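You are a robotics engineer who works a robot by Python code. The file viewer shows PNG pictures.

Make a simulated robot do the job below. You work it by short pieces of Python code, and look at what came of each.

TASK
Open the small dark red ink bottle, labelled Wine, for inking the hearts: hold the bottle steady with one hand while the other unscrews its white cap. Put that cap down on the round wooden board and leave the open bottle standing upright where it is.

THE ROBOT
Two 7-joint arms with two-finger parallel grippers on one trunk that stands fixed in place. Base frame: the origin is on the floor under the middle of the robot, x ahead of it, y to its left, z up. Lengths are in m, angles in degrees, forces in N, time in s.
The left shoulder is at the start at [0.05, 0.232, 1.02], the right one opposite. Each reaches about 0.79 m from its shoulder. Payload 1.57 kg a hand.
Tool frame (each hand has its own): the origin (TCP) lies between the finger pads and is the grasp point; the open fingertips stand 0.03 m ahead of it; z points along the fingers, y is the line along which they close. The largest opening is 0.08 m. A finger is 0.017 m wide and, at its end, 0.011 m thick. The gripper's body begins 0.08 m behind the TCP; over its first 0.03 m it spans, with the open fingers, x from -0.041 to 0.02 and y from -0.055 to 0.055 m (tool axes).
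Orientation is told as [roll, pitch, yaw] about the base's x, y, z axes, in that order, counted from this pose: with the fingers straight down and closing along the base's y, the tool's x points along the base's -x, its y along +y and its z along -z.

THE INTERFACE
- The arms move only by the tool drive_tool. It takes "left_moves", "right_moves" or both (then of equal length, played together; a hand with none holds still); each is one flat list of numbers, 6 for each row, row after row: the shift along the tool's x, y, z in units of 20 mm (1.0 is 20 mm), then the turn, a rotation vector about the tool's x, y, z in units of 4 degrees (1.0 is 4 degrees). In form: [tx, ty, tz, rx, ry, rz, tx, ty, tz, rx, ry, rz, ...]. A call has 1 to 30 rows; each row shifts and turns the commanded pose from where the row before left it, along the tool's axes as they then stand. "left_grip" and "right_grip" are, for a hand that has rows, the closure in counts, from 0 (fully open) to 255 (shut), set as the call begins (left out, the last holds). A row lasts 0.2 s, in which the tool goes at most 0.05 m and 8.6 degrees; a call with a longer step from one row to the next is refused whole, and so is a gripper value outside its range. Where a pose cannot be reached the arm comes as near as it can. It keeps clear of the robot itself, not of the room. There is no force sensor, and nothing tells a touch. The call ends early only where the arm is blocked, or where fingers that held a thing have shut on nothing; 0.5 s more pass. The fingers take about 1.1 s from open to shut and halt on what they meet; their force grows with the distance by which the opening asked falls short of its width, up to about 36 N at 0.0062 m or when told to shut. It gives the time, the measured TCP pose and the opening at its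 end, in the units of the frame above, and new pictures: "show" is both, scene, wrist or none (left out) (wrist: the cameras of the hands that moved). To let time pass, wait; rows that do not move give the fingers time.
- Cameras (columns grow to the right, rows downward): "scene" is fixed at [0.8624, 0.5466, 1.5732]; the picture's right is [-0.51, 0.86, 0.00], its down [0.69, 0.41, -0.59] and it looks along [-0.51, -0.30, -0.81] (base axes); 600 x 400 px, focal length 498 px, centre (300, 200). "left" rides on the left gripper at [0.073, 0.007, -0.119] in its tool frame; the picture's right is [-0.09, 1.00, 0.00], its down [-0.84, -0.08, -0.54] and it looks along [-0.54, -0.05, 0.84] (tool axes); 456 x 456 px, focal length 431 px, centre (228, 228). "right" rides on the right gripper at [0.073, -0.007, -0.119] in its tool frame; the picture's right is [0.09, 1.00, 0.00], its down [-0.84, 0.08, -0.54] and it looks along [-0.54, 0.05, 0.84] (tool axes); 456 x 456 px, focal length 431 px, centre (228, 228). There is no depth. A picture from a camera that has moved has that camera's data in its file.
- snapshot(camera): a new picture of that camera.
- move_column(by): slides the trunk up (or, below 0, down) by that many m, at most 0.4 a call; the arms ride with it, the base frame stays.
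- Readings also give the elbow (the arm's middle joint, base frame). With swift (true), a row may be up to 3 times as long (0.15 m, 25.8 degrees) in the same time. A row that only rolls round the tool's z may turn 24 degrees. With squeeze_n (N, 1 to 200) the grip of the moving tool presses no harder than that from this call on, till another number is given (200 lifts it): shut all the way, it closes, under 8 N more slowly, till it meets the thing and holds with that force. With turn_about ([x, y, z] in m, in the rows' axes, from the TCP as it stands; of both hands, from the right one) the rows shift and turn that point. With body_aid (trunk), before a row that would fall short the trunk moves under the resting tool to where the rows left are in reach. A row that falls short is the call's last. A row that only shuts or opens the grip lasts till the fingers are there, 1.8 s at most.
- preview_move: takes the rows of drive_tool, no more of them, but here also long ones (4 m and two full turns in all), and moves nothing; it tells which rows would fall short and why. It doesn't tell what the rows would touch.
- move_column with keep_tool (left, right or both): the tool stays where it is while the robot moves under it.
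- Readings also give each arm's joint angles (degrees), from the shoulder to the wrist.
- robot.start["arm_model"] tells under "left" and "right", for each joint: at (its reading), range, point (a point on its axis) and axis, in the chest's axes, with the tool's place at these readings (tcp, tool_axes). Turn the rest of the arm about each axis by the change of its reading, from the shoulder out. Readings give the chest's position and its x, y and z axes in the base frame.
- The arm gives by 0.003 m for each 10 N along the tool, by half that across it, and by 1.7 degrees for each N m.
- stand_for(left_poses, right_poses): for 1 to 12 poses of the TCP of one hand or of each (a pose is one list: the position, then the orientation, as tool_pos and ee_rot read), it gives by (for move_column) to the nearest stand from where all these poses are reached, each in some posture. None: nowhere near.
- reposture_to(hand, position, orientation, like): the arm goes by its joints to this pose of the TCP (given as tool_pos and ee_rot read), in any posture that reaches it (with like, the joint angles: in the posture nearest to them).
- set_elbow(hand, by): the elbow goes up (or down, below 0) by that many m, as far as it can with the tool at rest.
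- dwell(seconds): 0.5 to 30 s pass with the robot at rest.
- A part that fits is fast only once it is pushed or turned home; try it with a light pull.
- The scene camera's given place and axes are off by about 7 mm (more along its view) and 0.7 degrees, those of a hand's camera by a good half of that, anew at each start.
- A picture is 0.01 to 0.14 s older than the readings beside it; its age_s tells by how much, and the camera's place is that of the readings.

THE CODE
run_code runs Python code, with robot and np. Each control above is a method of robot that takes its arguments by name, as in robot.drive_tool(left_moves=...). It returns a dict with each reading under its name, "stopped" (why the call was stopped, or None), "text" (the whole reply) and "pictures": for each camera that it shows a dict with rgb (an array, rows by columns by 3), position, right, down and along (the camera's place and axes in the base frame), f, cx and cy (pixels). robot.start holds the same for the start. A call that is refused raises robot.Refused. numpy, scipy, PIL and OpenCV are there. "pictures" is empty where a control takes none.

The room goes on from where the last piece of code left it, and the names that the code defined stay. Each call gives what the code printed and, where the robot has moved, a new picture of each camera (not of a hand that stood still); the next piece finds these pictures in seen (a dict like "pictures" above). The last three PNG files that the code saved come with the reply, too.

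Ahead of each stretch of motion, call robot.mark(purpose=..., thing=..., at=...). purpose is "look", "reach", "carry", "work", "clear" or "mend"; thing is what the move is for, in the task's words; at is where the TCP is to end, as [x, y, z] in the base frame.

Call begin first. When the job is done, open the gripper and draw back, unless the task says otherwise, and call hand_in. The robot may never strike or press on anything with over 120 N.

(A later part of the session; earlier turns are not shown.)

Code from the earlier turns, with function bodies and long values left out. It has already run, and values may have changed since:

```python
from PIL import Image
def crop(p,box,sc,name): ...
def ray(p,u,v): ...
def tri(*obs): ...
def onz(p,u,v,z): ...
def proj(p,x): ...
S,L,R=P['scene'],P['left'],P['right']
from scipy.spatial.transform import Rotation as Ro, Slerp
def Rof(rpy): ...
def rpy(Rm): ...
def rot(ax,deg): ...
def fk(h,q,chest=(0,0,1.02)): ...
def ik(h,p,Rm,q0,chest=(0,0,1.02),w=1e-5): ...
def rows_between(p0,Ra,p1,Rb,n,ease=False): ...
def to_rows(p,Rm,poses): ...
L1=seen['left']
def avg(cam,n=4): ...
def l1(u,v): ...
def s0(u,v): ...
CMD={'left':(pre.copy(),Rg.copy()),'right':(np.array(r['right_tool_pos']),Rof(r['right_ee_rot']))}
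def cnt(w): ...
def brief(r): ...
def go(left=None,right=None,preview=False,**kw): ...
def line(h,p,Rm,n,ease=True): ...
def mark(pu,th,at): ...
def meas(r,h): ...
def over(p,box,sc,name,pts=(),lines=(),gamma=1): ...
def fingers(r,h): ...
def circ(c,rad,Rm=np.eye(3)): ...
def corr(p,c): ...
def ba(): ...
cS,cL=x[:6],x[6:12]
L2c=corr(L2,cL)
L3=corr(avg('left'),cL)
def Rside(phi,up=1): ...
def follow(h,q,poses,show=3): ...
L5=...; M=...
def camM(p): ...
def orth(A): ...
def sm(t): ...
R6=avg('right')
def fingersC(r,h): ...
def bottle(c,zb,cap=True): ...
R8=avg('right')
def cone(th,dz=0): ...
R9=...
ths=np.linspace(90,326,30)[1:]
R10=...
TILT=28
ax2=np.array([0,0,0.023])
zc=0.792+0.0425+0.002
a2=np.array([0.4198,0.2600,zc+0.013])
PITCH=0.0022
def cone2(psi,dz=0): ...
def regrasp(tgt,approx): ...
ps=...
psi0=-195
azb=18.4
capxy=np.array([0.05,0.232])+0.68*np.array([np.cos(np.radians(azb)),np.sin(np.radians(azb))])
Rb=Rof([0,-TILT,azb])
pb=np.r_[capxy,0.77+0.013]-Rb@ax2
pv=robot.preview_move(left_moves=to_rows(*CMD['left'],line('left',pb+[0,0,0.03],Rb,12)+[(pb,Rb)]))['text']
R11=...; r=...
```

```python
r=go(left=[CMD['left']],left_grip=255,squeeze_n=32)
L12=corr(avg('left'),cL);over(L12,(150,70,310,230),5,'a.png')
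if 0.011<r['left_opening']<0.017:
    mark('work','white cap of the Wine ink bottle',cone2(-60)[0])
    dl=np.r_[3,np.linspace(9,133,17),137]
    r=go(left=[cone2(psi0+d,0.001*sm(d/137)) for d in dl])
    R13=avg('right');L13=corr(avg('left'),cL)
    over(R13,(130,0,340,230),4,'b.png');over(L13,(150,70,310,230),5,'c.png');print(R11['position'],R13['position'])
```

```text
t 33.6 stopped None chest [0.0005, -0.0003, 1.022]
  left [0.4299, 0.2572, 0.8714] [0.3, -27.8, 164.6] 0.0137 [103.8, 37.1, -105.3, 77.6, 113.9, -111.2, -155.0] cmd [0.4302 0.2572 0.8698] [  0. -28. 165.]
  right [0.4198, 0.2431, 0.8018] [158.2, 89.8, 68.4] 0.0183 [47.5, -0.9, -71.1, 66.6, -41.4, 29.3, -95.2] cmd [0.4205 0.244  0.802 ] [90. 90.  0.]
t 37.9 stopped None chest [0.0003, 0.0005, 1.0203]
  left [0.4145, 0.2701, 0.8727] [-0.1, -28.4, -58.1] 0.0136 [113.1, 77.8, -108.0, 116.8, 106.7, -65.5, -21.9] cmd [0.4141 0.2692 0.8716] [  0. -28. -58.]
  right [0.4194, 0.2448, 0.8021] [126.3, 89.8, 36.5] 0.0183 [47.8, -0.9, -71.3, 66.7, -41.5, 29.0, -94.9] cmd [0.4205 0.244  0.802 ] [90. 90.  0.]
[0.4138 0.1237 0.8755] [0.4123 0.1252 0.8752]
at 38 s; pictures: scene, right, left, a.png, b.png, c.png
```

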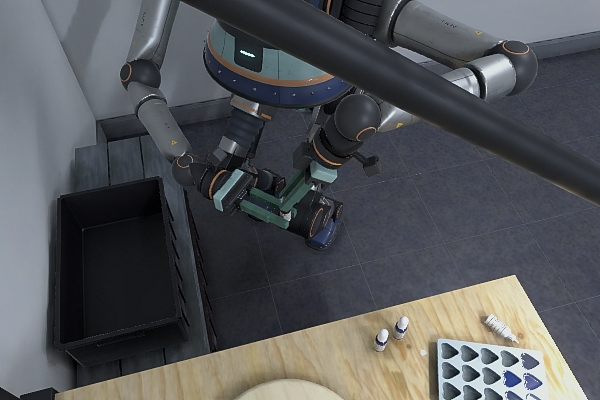

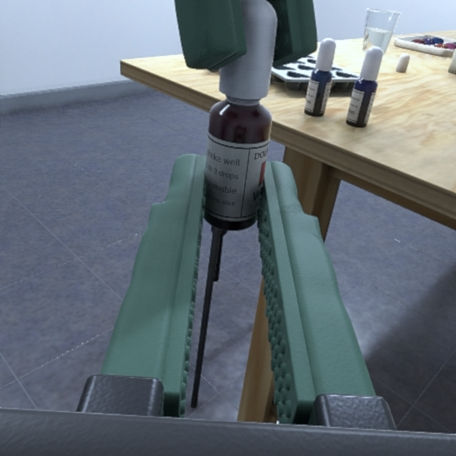

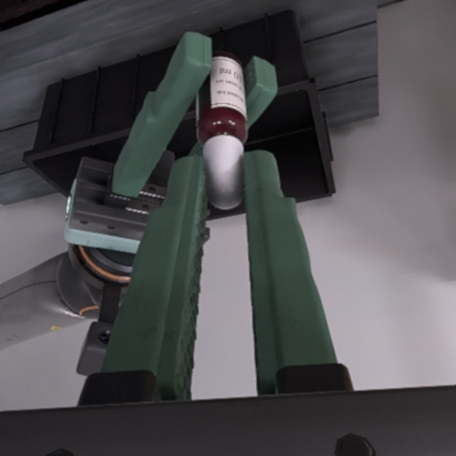

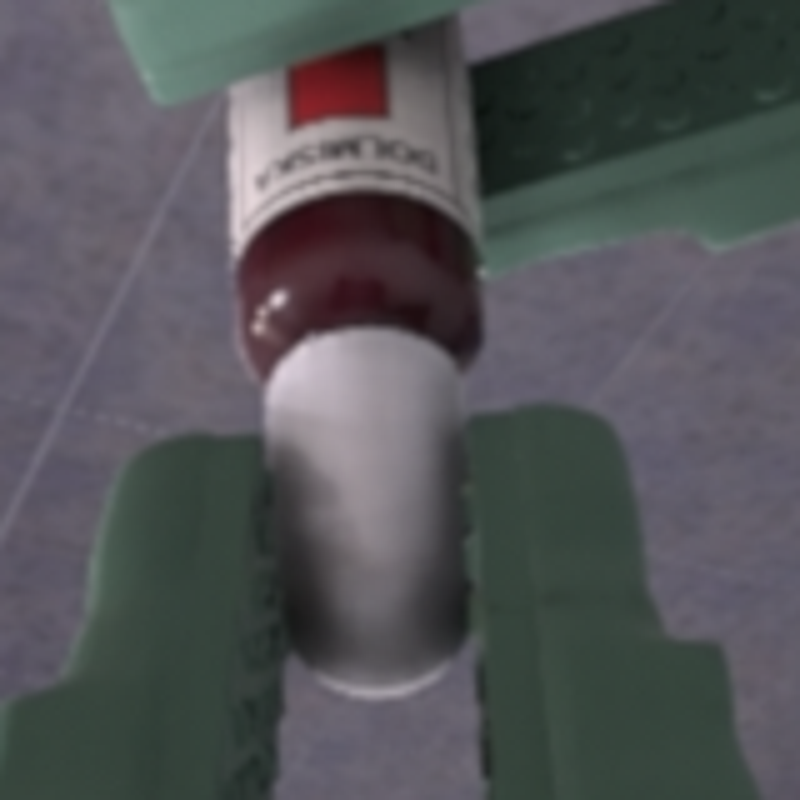

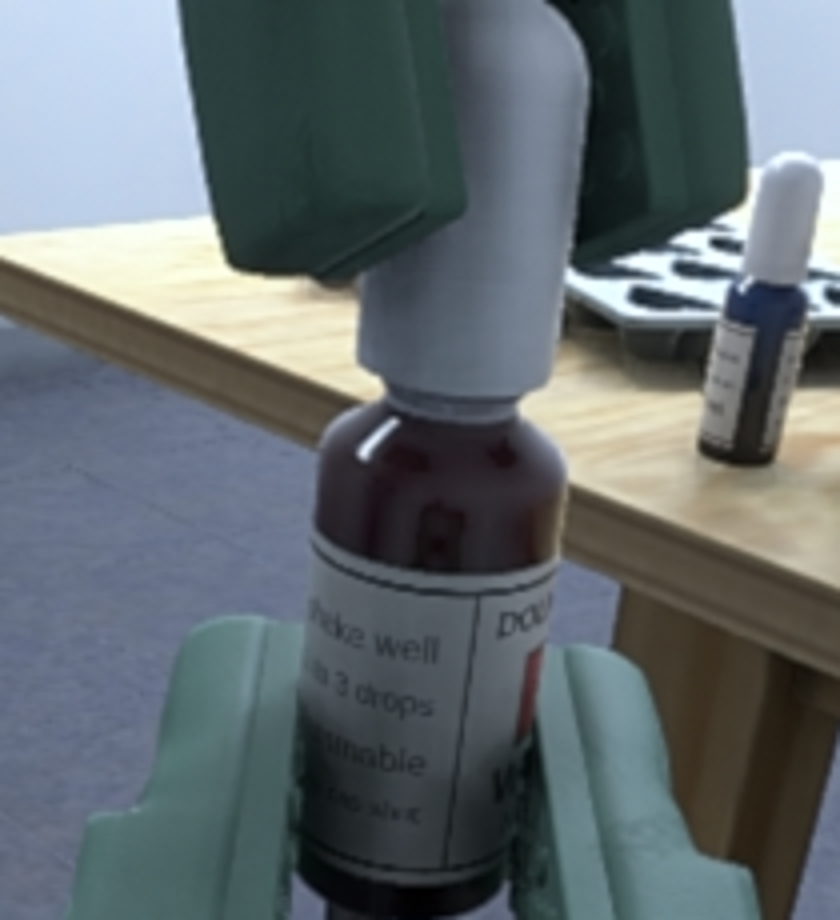

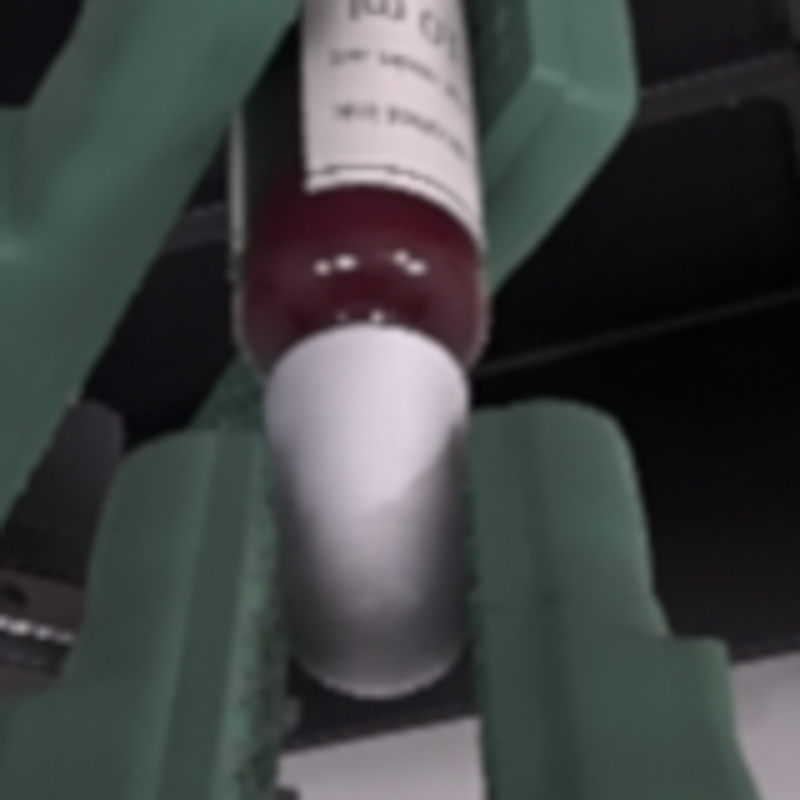

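```python
dl=np.r_[140,np.linspace(147,217,10),221]
mark('work','white cap of the Wine ink bottle',cone2(psi0+221,0.003)[0])
r=go(left=[cone2(psi0+d,0.001+0.002*sm((d-180)/41)) for d in dl])
R14=avg('right');L14=corr(avg('left'),cL)
over(R14,(130,0,340,230),4,'b.png');over(L14,(150,70,310,230),5,'c.png');print(R14['position'])
```

```text
t 40.6 stopped None chest [0.0004, 0.0004, 1.0205]
  left [0.4111, 0.2572, 0.8752] [-0.1, -27.9, 25.9] 0.0136 [118.1, 58.2, -111.6, 131.3, 74.9, -85.8, 98.2] cmd [0.4101 0.2553 0.8742] [  0. -28.  26.]
  right [0.4195, 0.2443, 0.8019] [144.1, 89.8, 54.3] 0.0183 [47.6, -0.9, -71.2, 66.7, -41.4, 29.2, -95.1] cmd [0.4205 0.244  0.802 ] [90. 90.  0.]
[0.4144 0.1239 0.8743]
at 41 s; pictures: scene, right, left, b.png, c.png
```

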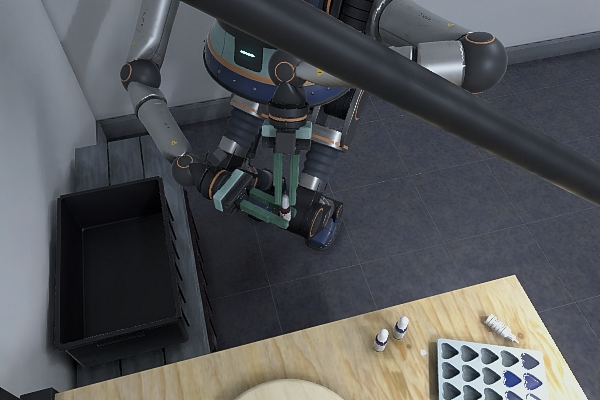

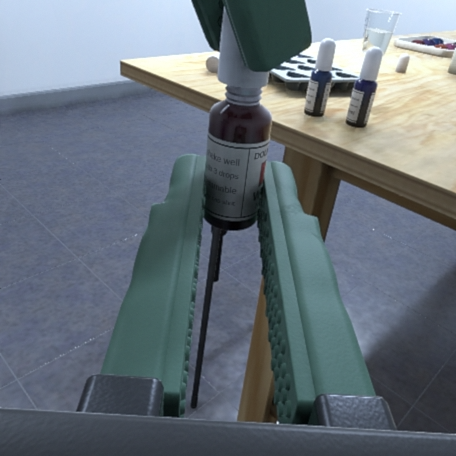

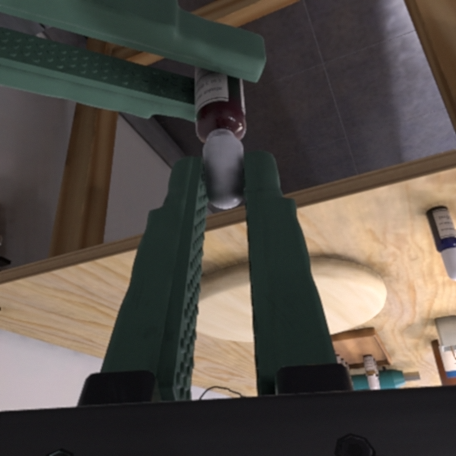

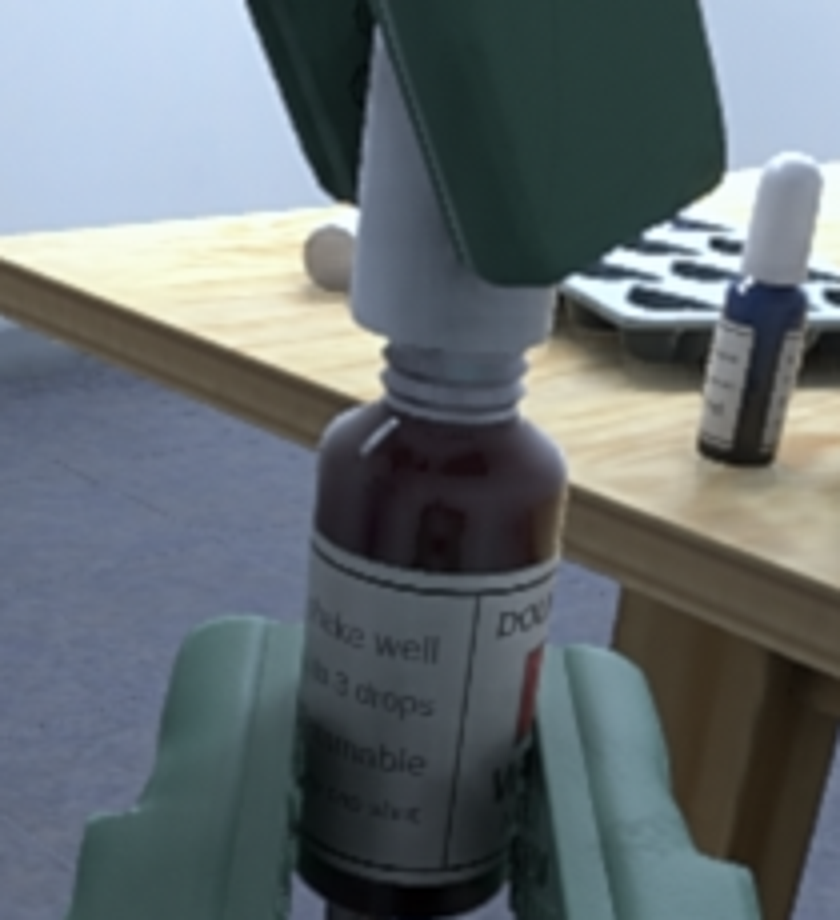

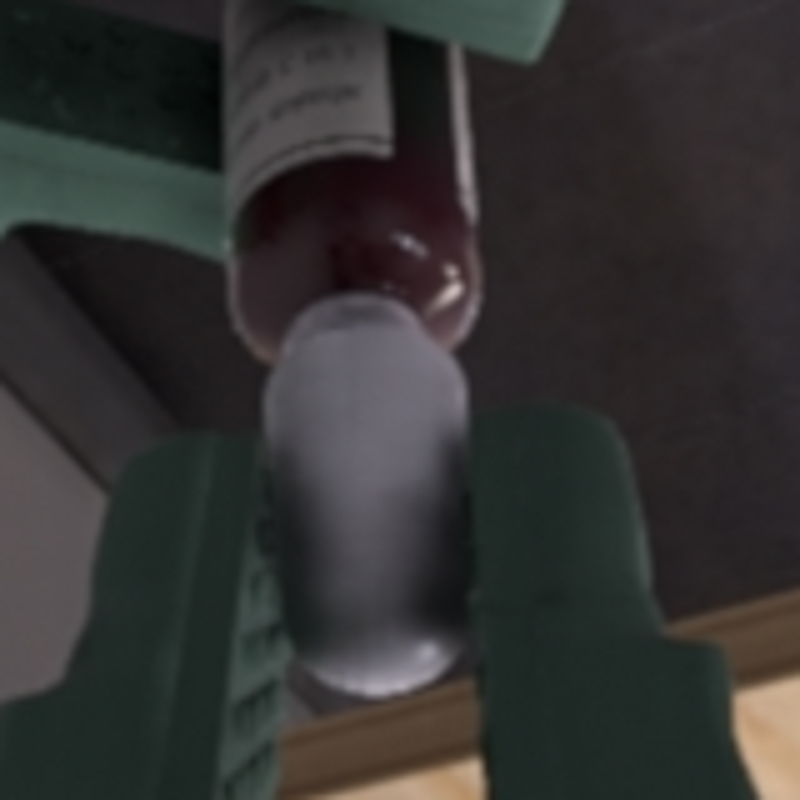

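```python
bc=np.array([0.778,0.474])
bl_=[circ([*bc,z],0.133) for z in (0.749,0.772)]
over(L5,(0,100,260,380),4,'a.png',lines=bl_,gamma=2.5)
over(L14,(180,235,410,365),5,'b.png',lines=bl_,gamma=2)
over(corr(L,cL),(210,280,420,410),5,'c.png',lines=bl_,gamma=2)
```

```text
at 41 s; pictures: a.png, b.png, c.png
```

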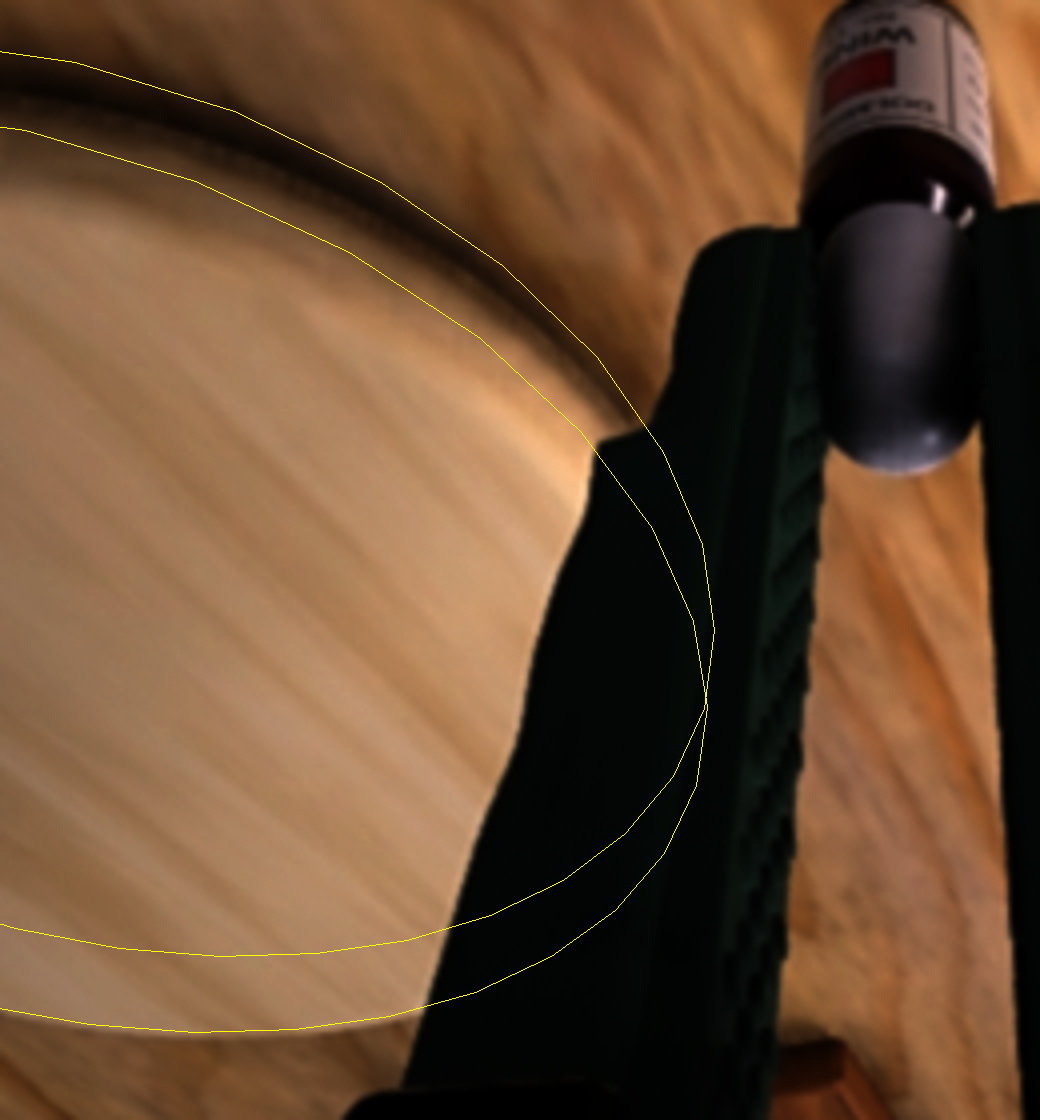

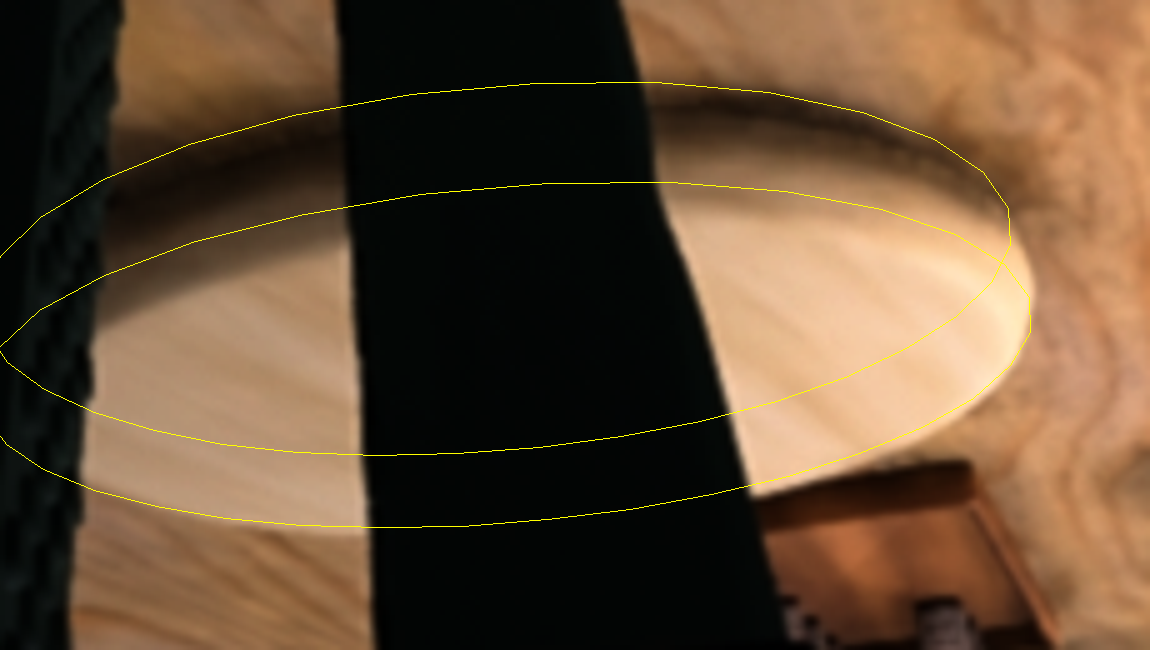

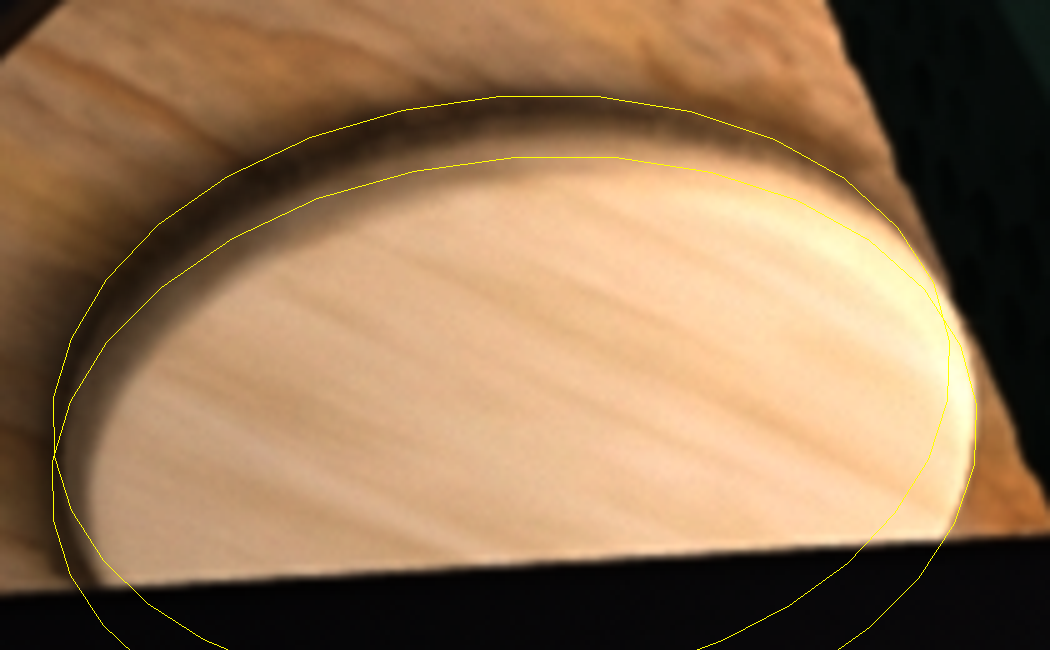

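```python
zb=0.774
pb=np.r_[capxy,zb+0.0145]-Rb@ax2
mark('carry','white cap',pb)
p0,Ra=CMD['left']
ps=[(p0+[0,0,d],Ra) for d in (0.004,0.012,0.022,0.031)]
pA=ps[-1][0];pB=pb+[-0.003,-0.001,0.02];sl=Slerp([0,1],Ro.from_matrix([Ra,Rb]));n=14
for i in range(1,n+1):
    t=i/n;p=pA+(pB-pA)*sm(t);p[2]=pA[2]+0.008*sm(t/0.15)+(pB[2]-pA[2]-0.008)*sm((t-0.25)/0.75)
    ps.append((p,sl(sm(t)).as_matrix()))
pv=robot.preview_move(left_moves=to_rows(*CMD['left'],ps))['text'];print(pv)
if 'every row' in pv:
    r=go(left=ps)
    R15=avg('right');L15=corr(avg('left'),cL);S15=corr(avg('scene'),cS)
    over(R15,(130,0,456,240),3,'a.png');over(L15,(0,0,456,300),2,'b.png',gamma=2,lines=bl_)
    over(R6,(330,10,456,120),8,'c.png',lines=bl_)
```

```text
every row is in reach
t 44.6 stopped None chest [-0.0002, -0.0009, 1.0209]
  left [0.683, 0.4428, 0.8284] [0.1, -27.7, 18.3] 0.0136 [93.1, 33.7, -103.3, 31.7, 92.8, -59.6, 18.3] cmd [0.682  0.4422 0.8288] [ -0.  -28.   18.4]
  right [0.4206, 0.2431, 0.8012] [158.1, 89.8, 68.4] 0.0183 [47.5, -0.9, -71.1, 66.6, -41.4, 29.2, -95.2] cmd [0.4205 0.244  0.802 ] [90. 90.  0.]
at 45 s; pictures: scene, right, left, a.png, b.png, c.png
```

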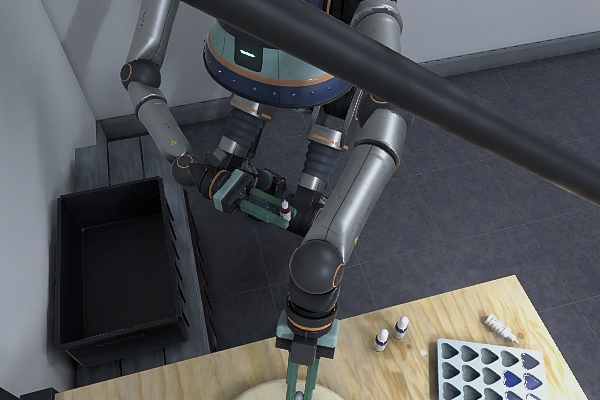

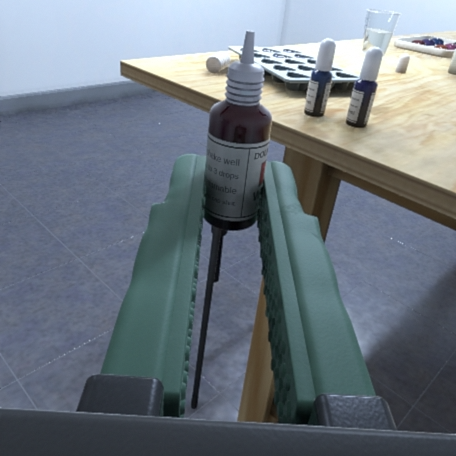

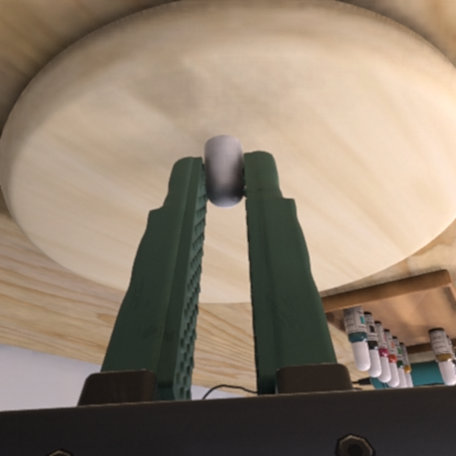

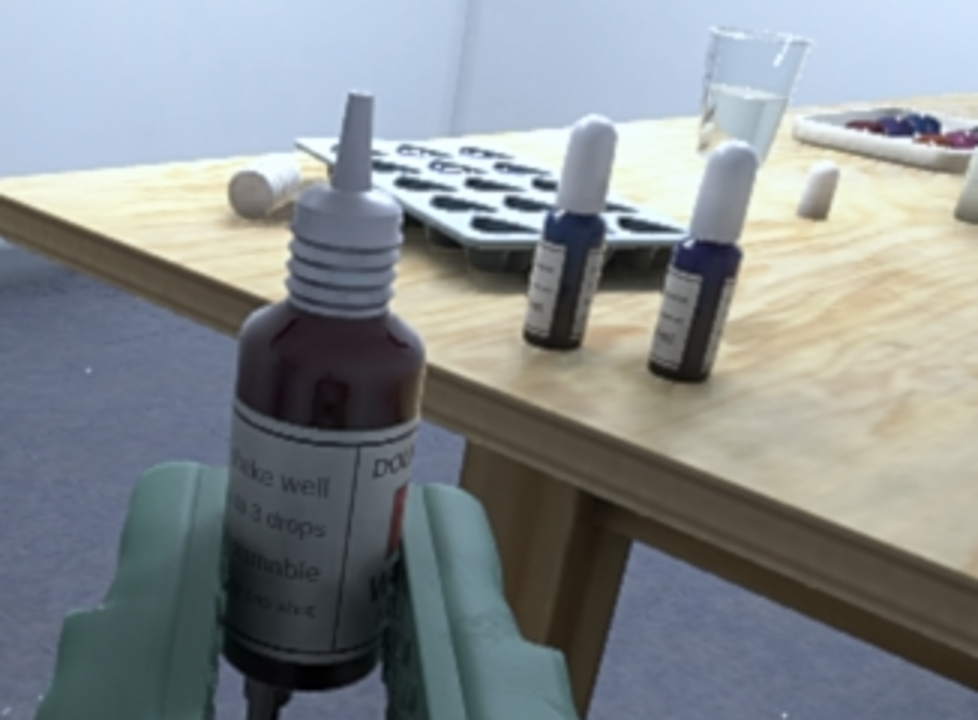

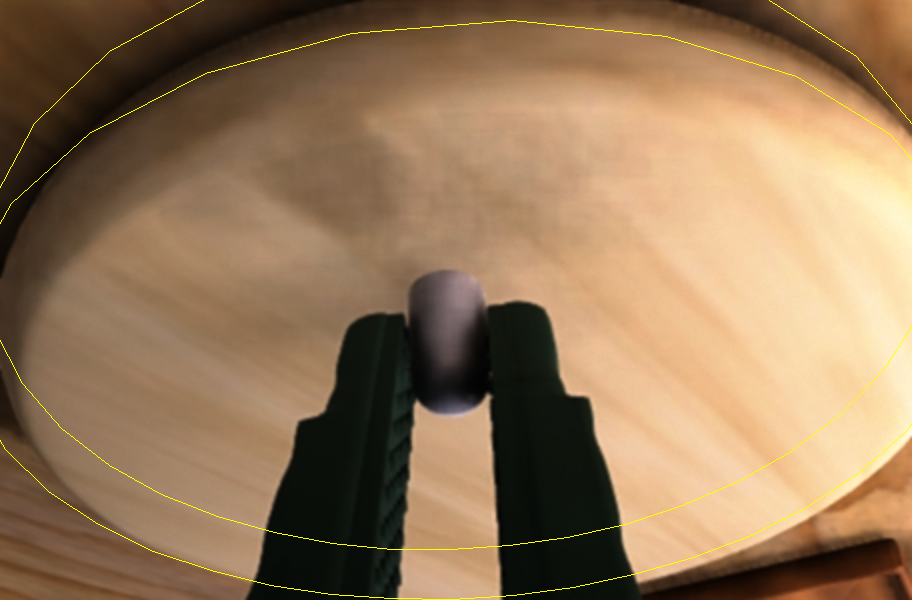

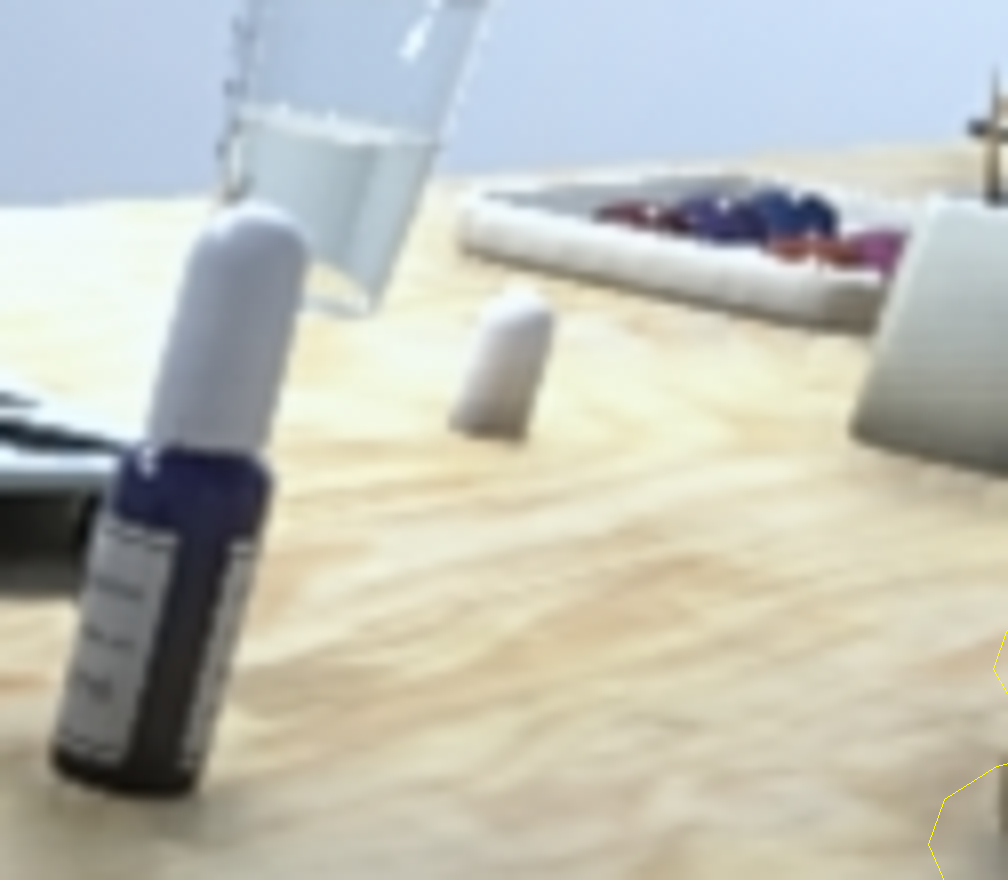

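```python
import cv2
from scipy.ndimage import gaussian_filter, binary_erosion
def ortho(p,z,c,half,res=0.001):
    g=np.arange(-half,half,res);X,Y=np.meshgrid(c[0]+g,c[1]+g)
    D=np.stack([X,Y,np.full_like(X,z)],-1)-p['position'];zz=D@p['along']
    u=(p['cx']+p['f']*(D@p['right'])/zz-0.5).astype(np.float32);v=(p['cy']+p['f']*(D@p['down'])/zz-0.5).astype(np.float32)
    im=cv2.remap(p['rgb'].astype(np.float32),u,v,cv2.INTER_LINEAR)
    m=(im[...,0]>im[...,1]+3)&(im[...,0]>110)&(np.hypot(X-c[0],Y-c[1])<half)
    m=binary_erosion(m,iterations=4)
    gI=np.log(im[...,2]+1)
    bl=lambda s_:gaussian_filter(gI*m,s_)/(gaussian_filter(m*1.,s_)+1e-6)
    return (bl(1.0)-bl(4))*m,m
views=dict(L0=corr(L,cL),L1=corr(L1,cL),L2=L2c,L3=L3,L5=L5,L14=L14)
zs=np.arange(0.765,0.792,0.001)
for k,p in views.items():
    sc=[]
    for z in zs:
        a,ma=ortho(L15,z,bc,0.115);b,mb=ortho(p,z,bc,0.115);m=ma&mb
        sc.append(np.corrcoef(a[m],b[m])[0,1])
    print(k,zs[np.argmax(sc)],round(max(sc),2))
ims=[ortho(p,0.775,bc,0.125)[0] for p in (L15,L5,views['L1'])]
Image.fromarray(np.clip(128+np.hstack(ims)*5000,0,255).astype(np.uint8)).resize((1500,500)).save('a.png')
pm,Rm=meas(r,'left');ca=CMD['left'][0]+Rb@ax2
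over(L15,(170,110,290,230),7,'b.png',lines=fingersC(r,'left')+[circ(ca+[0,0,-.0145],.008),circ(ca+[0,0,.0055],.0072)])
over(L14,(170,110,290,230),7,'c.png')
```

```text
L0 0.778 0.62
L1 0.778 0.66
L2 0.777 0.87
L3 0.776 0.89
L5 0.779 0.91
L14 0.776 0.85
at 45 s; pictures: a.png, b.png, c.png
```

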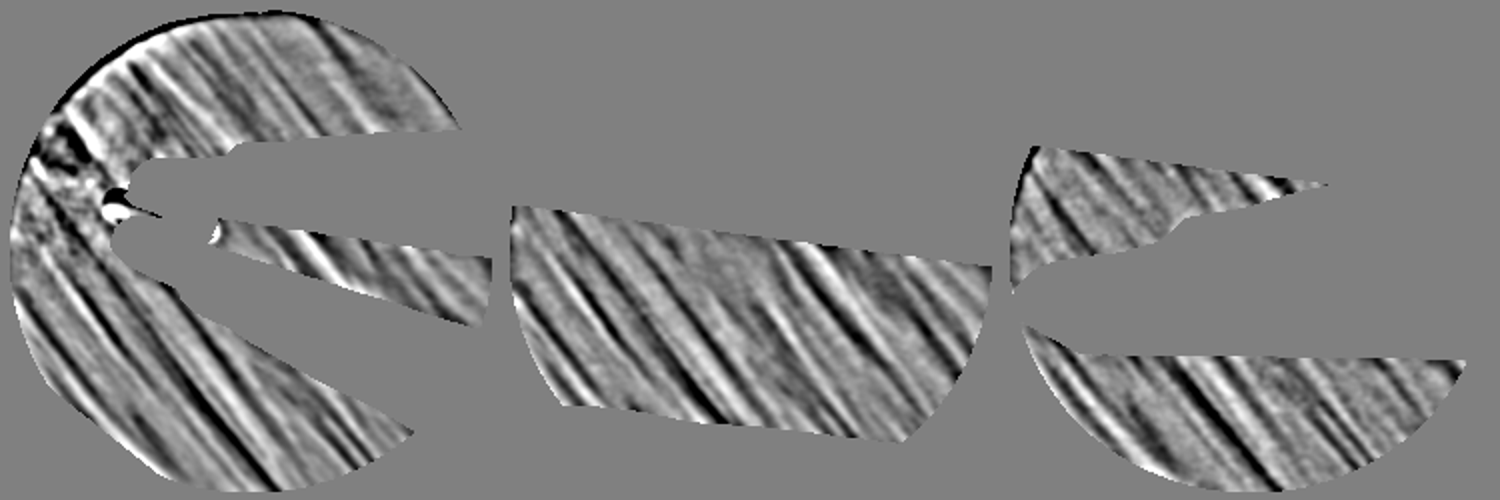

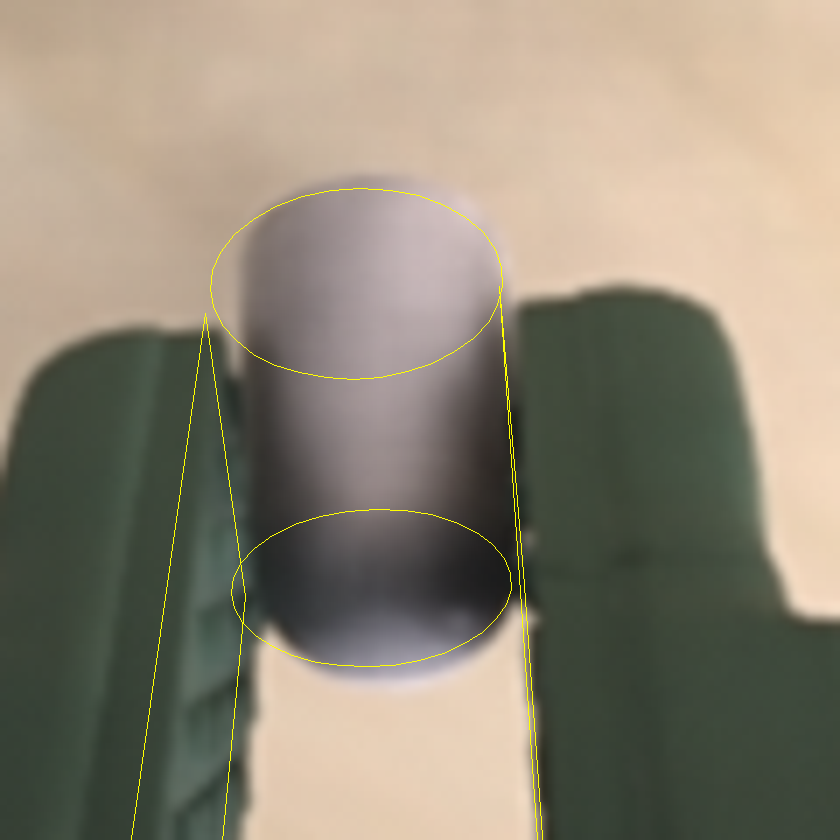

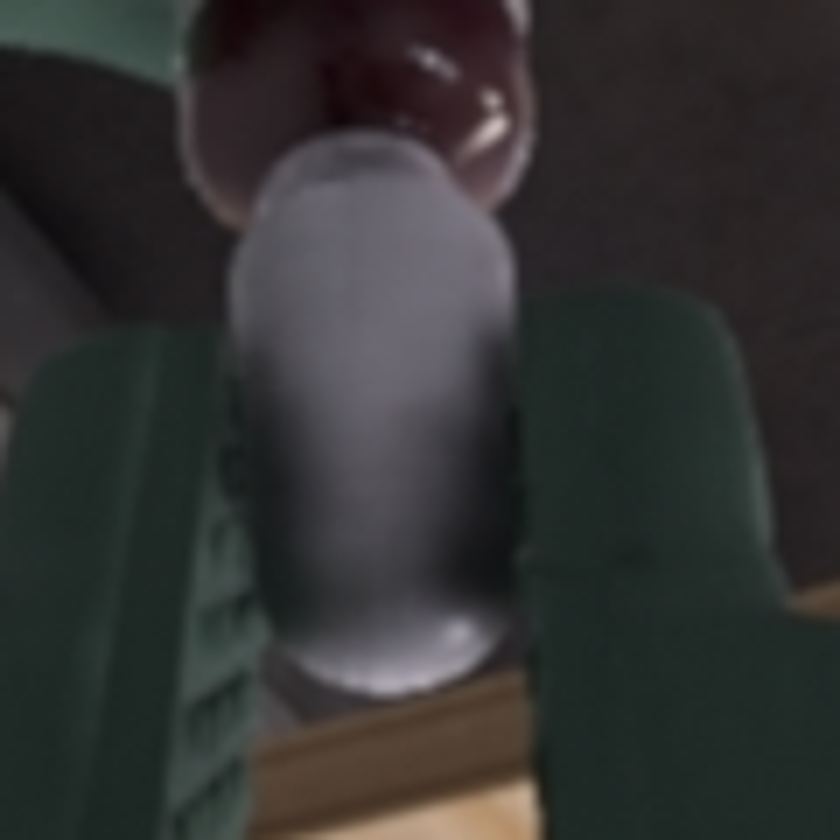

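```python
def tile(ps,box,sc,name,f=lambda a:a):
    ims=[np.array(Image.fromarray(np.clip(f(p['rgb'].astype(float)),0,255).astype(np.uint8)).crop(box).resize(((box[2]-box[0])*sc,(box[3]-box[1])*sc),Image.BICUBIC)) for p in ps]
    Image.fromarray(np.hstack(ims)).save(name)
L15b=avg('left',10)
tile([L12,L13,L14,L15b],(195,120,255,220),6,'a.png')
tile([L12,L13,L14,L15b],(195,120,255,220),6,'b.png',lambda a:128+(a[...,0]-a[...,2])/(a.sum(-1)+20)*1500)
over(S15,(265,350,335,400),12,'c.png',lines=fingersC(r,'left')+[circ(ca+[0,0,-.0145],.008),circ(ca+[0,0,.0055],.0072)])
```

```text
at 45 s; pictures: a.png, b.png, c.png
```

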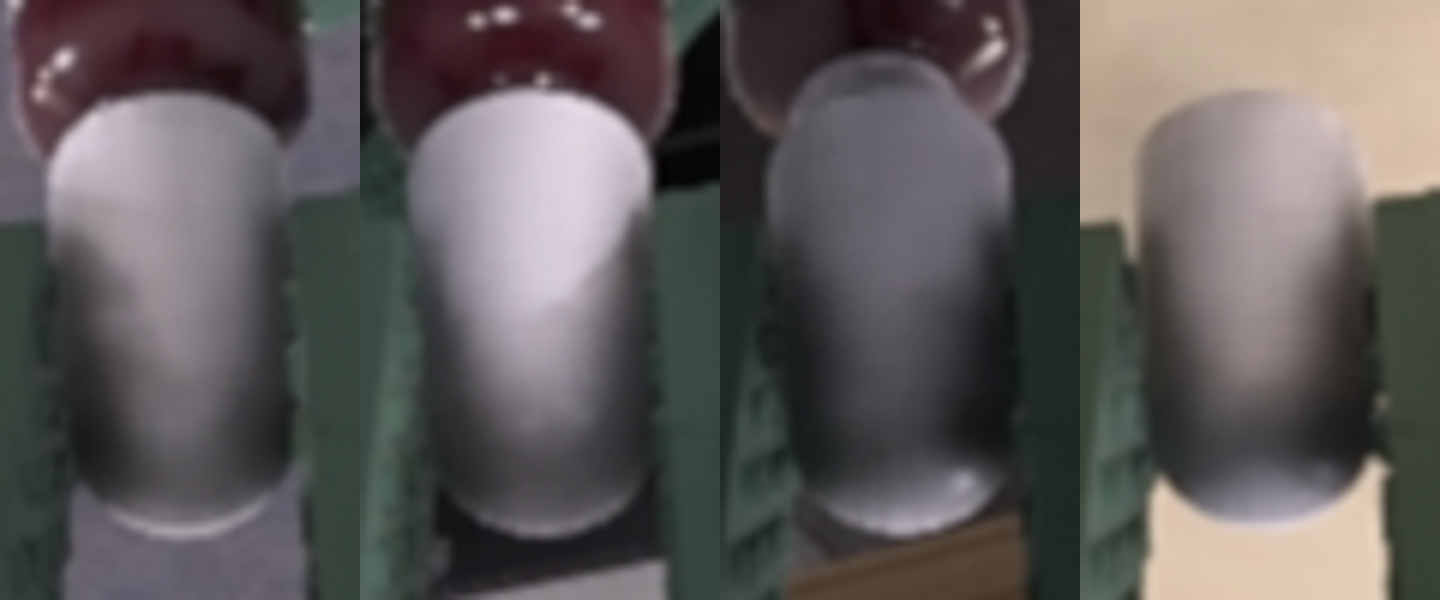

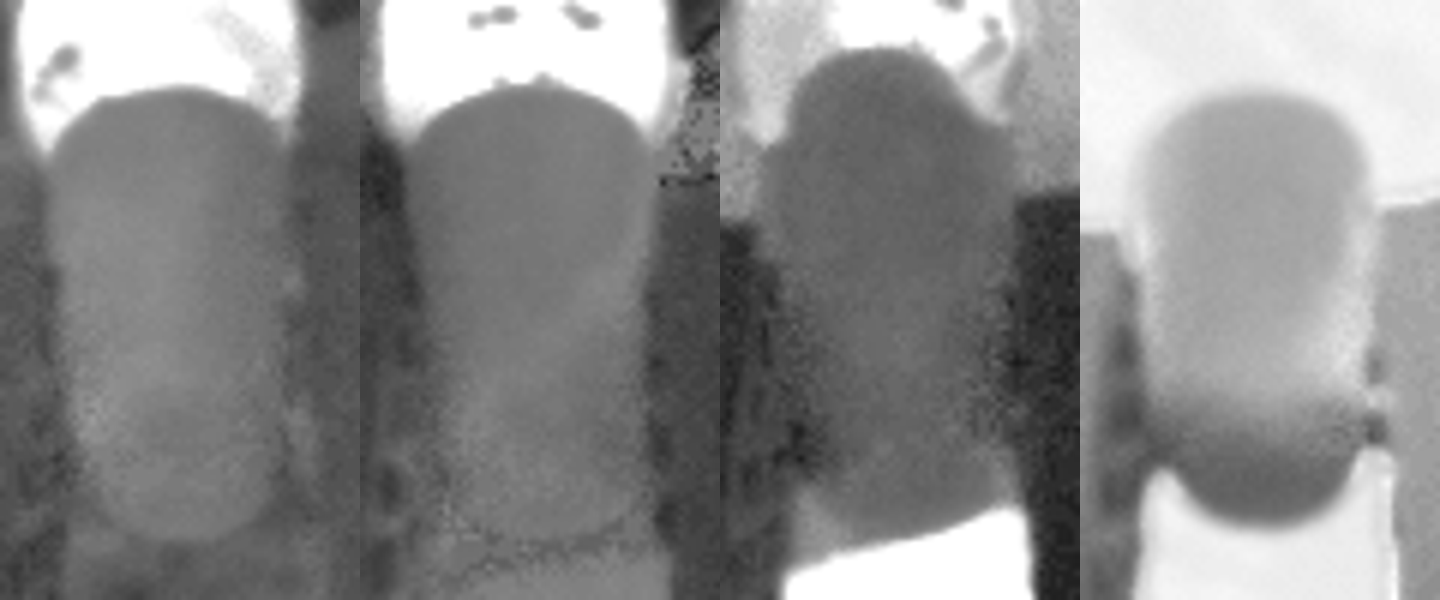

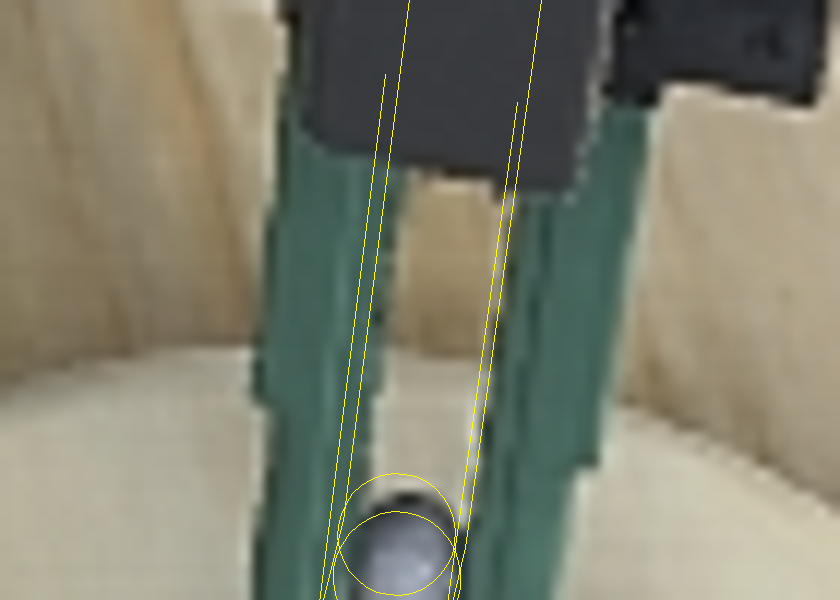

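```python
zb=0.777
pb=np.r_[capxy,zb+0.0145-0.001]-Rb@ax2
mark('carry','white cap',pb)
p0=CMD['left'][0]
r=go(left=[(p0+(pb-p0)*t,Rb) for t in (0.25,0.6,0.82,0.94,1)])
L16=corr(avg('left'),cL)
over(L16,(130,70,320,240),5,'a.png',gamma=1.8)
print(L15['position'],L16['position'],pb-p0)
# actual descent, from the grain
a,ma=ortho(L15,zb,bc,0.115);best=[]
for dz in np.arange(-0.021,-0.012,0.0005):
    p=dict(L15);p['rgb']=L16['rgb'];p['position']=L15['position']+np.r_[(pb-p0)[:2],dz]
    b,mb=ortho(p,zb,bc,0.115);m=ma&mb;best.append((round(np.corrcoef(a[m],b[m])[0,1],3),round(dz,4)))
print(max(best))
```

```text
t 45.8 stopped None chest [-0.0005, -0.0011, 1.021]
  left [0.6851, 0.444, 0.8128] [0.1, -28.0, 18.4] 0.0136 [90.8, 31.9, -102.3, 28.0, 93.1, -58.2, 16.5] cmd [0.685  0.4432 0.8108] [ -0.  -28.   18.4]
  right [0.4203, 0.2431, 0.8015] [152.9, 89.9, 63.2] 0.0183 [47.5, -0.9, -71.1, 66.6, -41.4, 29.2, -95.2] cmd [0.4205 0.244  0.802 ] [90. 90.  0.]
[0.5675 0.4133 0.9011] [0.5711 0.4132 0.8848] [ 0.003  0.001 -0.018]
(np.float64(0.7), np.float64(-0.0145))
at 46 s; pictures: scene, right, left, a.png
```

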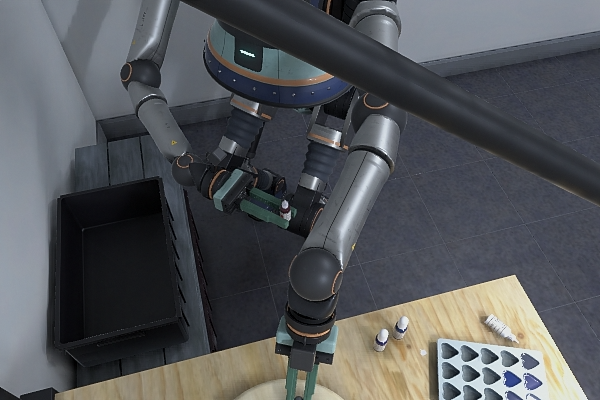

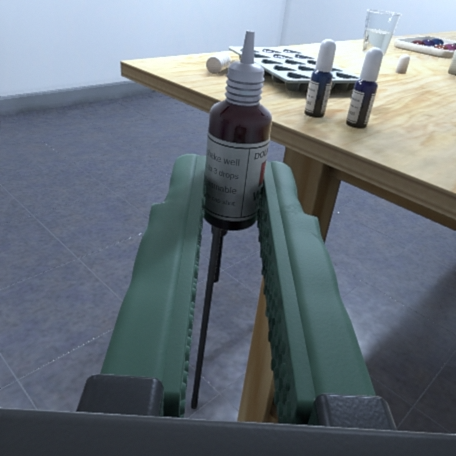

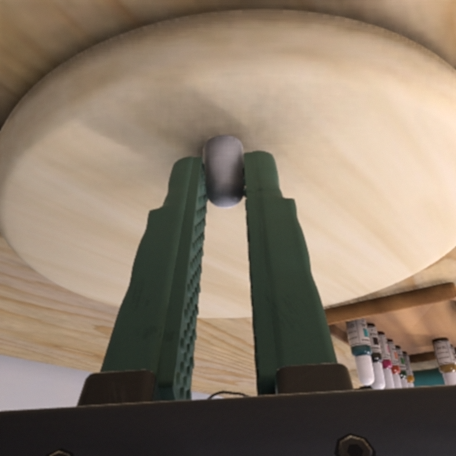

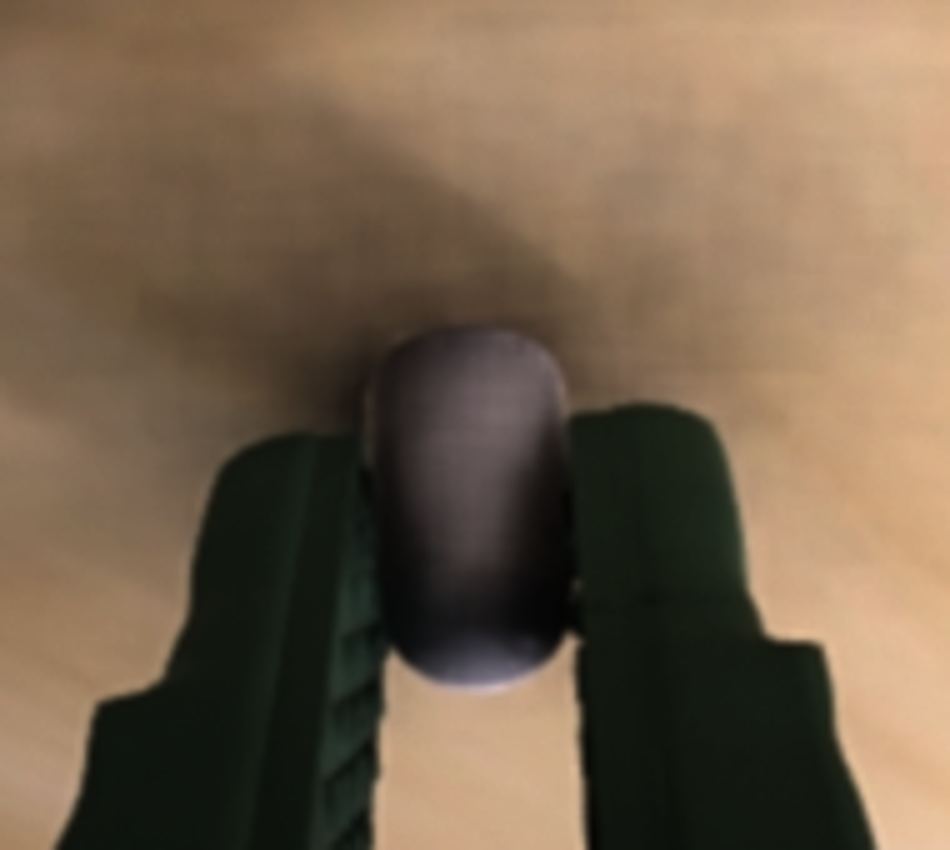

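```python
up=CMD['left'][0]+np.array([-0.02,-0.007,0.045])
mark('clear','white cap',up)
r=go(left=[CMD['left']],left_grip=cnt(0.038))
L17=corr(avg('left'),cL)
over(L17,(130,70,320,240),5,'a.png')
# plan the take-over of the open bottle
Rh=Rof([0,-9,38]);ax3=np.array([0,0,0.023])
a3=np.array([0.4198,0.2598,0.792+0.0315]);ph=a3-Rh@ax3
ps=line('left',up,Rb,3,False)
pA=up;pB=ph+[0,0,0.06];sl=Slerp([0,1],Ro.from_matrix([Rb,Rh]));n=12
for i in range(1,n+1):
    t=i/n;p=pA+(pB-pA)*(0.85*sm(t)+0.15*(1-(1-t)**2));p[2]=pA[2]+(pB[2]+0.01-pA[2])*(1-(1-min(1,t/0.55))**2)-0.01*sm((t-0.7)/0.3)
    ps.append((p,sl(sm(t)).as_matrix()))
go(left=ps+[(ph,Rh)],preview=True)
```

```text
t 46.5 stopped None chest [-0.0003, -0.0009, 1.0209]
  left [0.6853, 0.4435, 0.8118] [0.1, -28.0, 18.4] 0.0378 [90.7, 32.0, -102.3, 28.2, 93.0, -58.0, 16.7] cmd [0.685  0.4432 0.8108] [ -0.  -28.   18.4]
  right [0.4205, 0.2432, 0.8012] [159.0, 89.8, 69.2] 0.0183 [47.5, -0.9, -71.1, 66.6, -41.4, 29.2, -95.1] cmd [0.4205 0.244  0.802 ] [90. 90.  0.]
every row is in reach
at 47 s; pictures: scene, right, left, a.png
```

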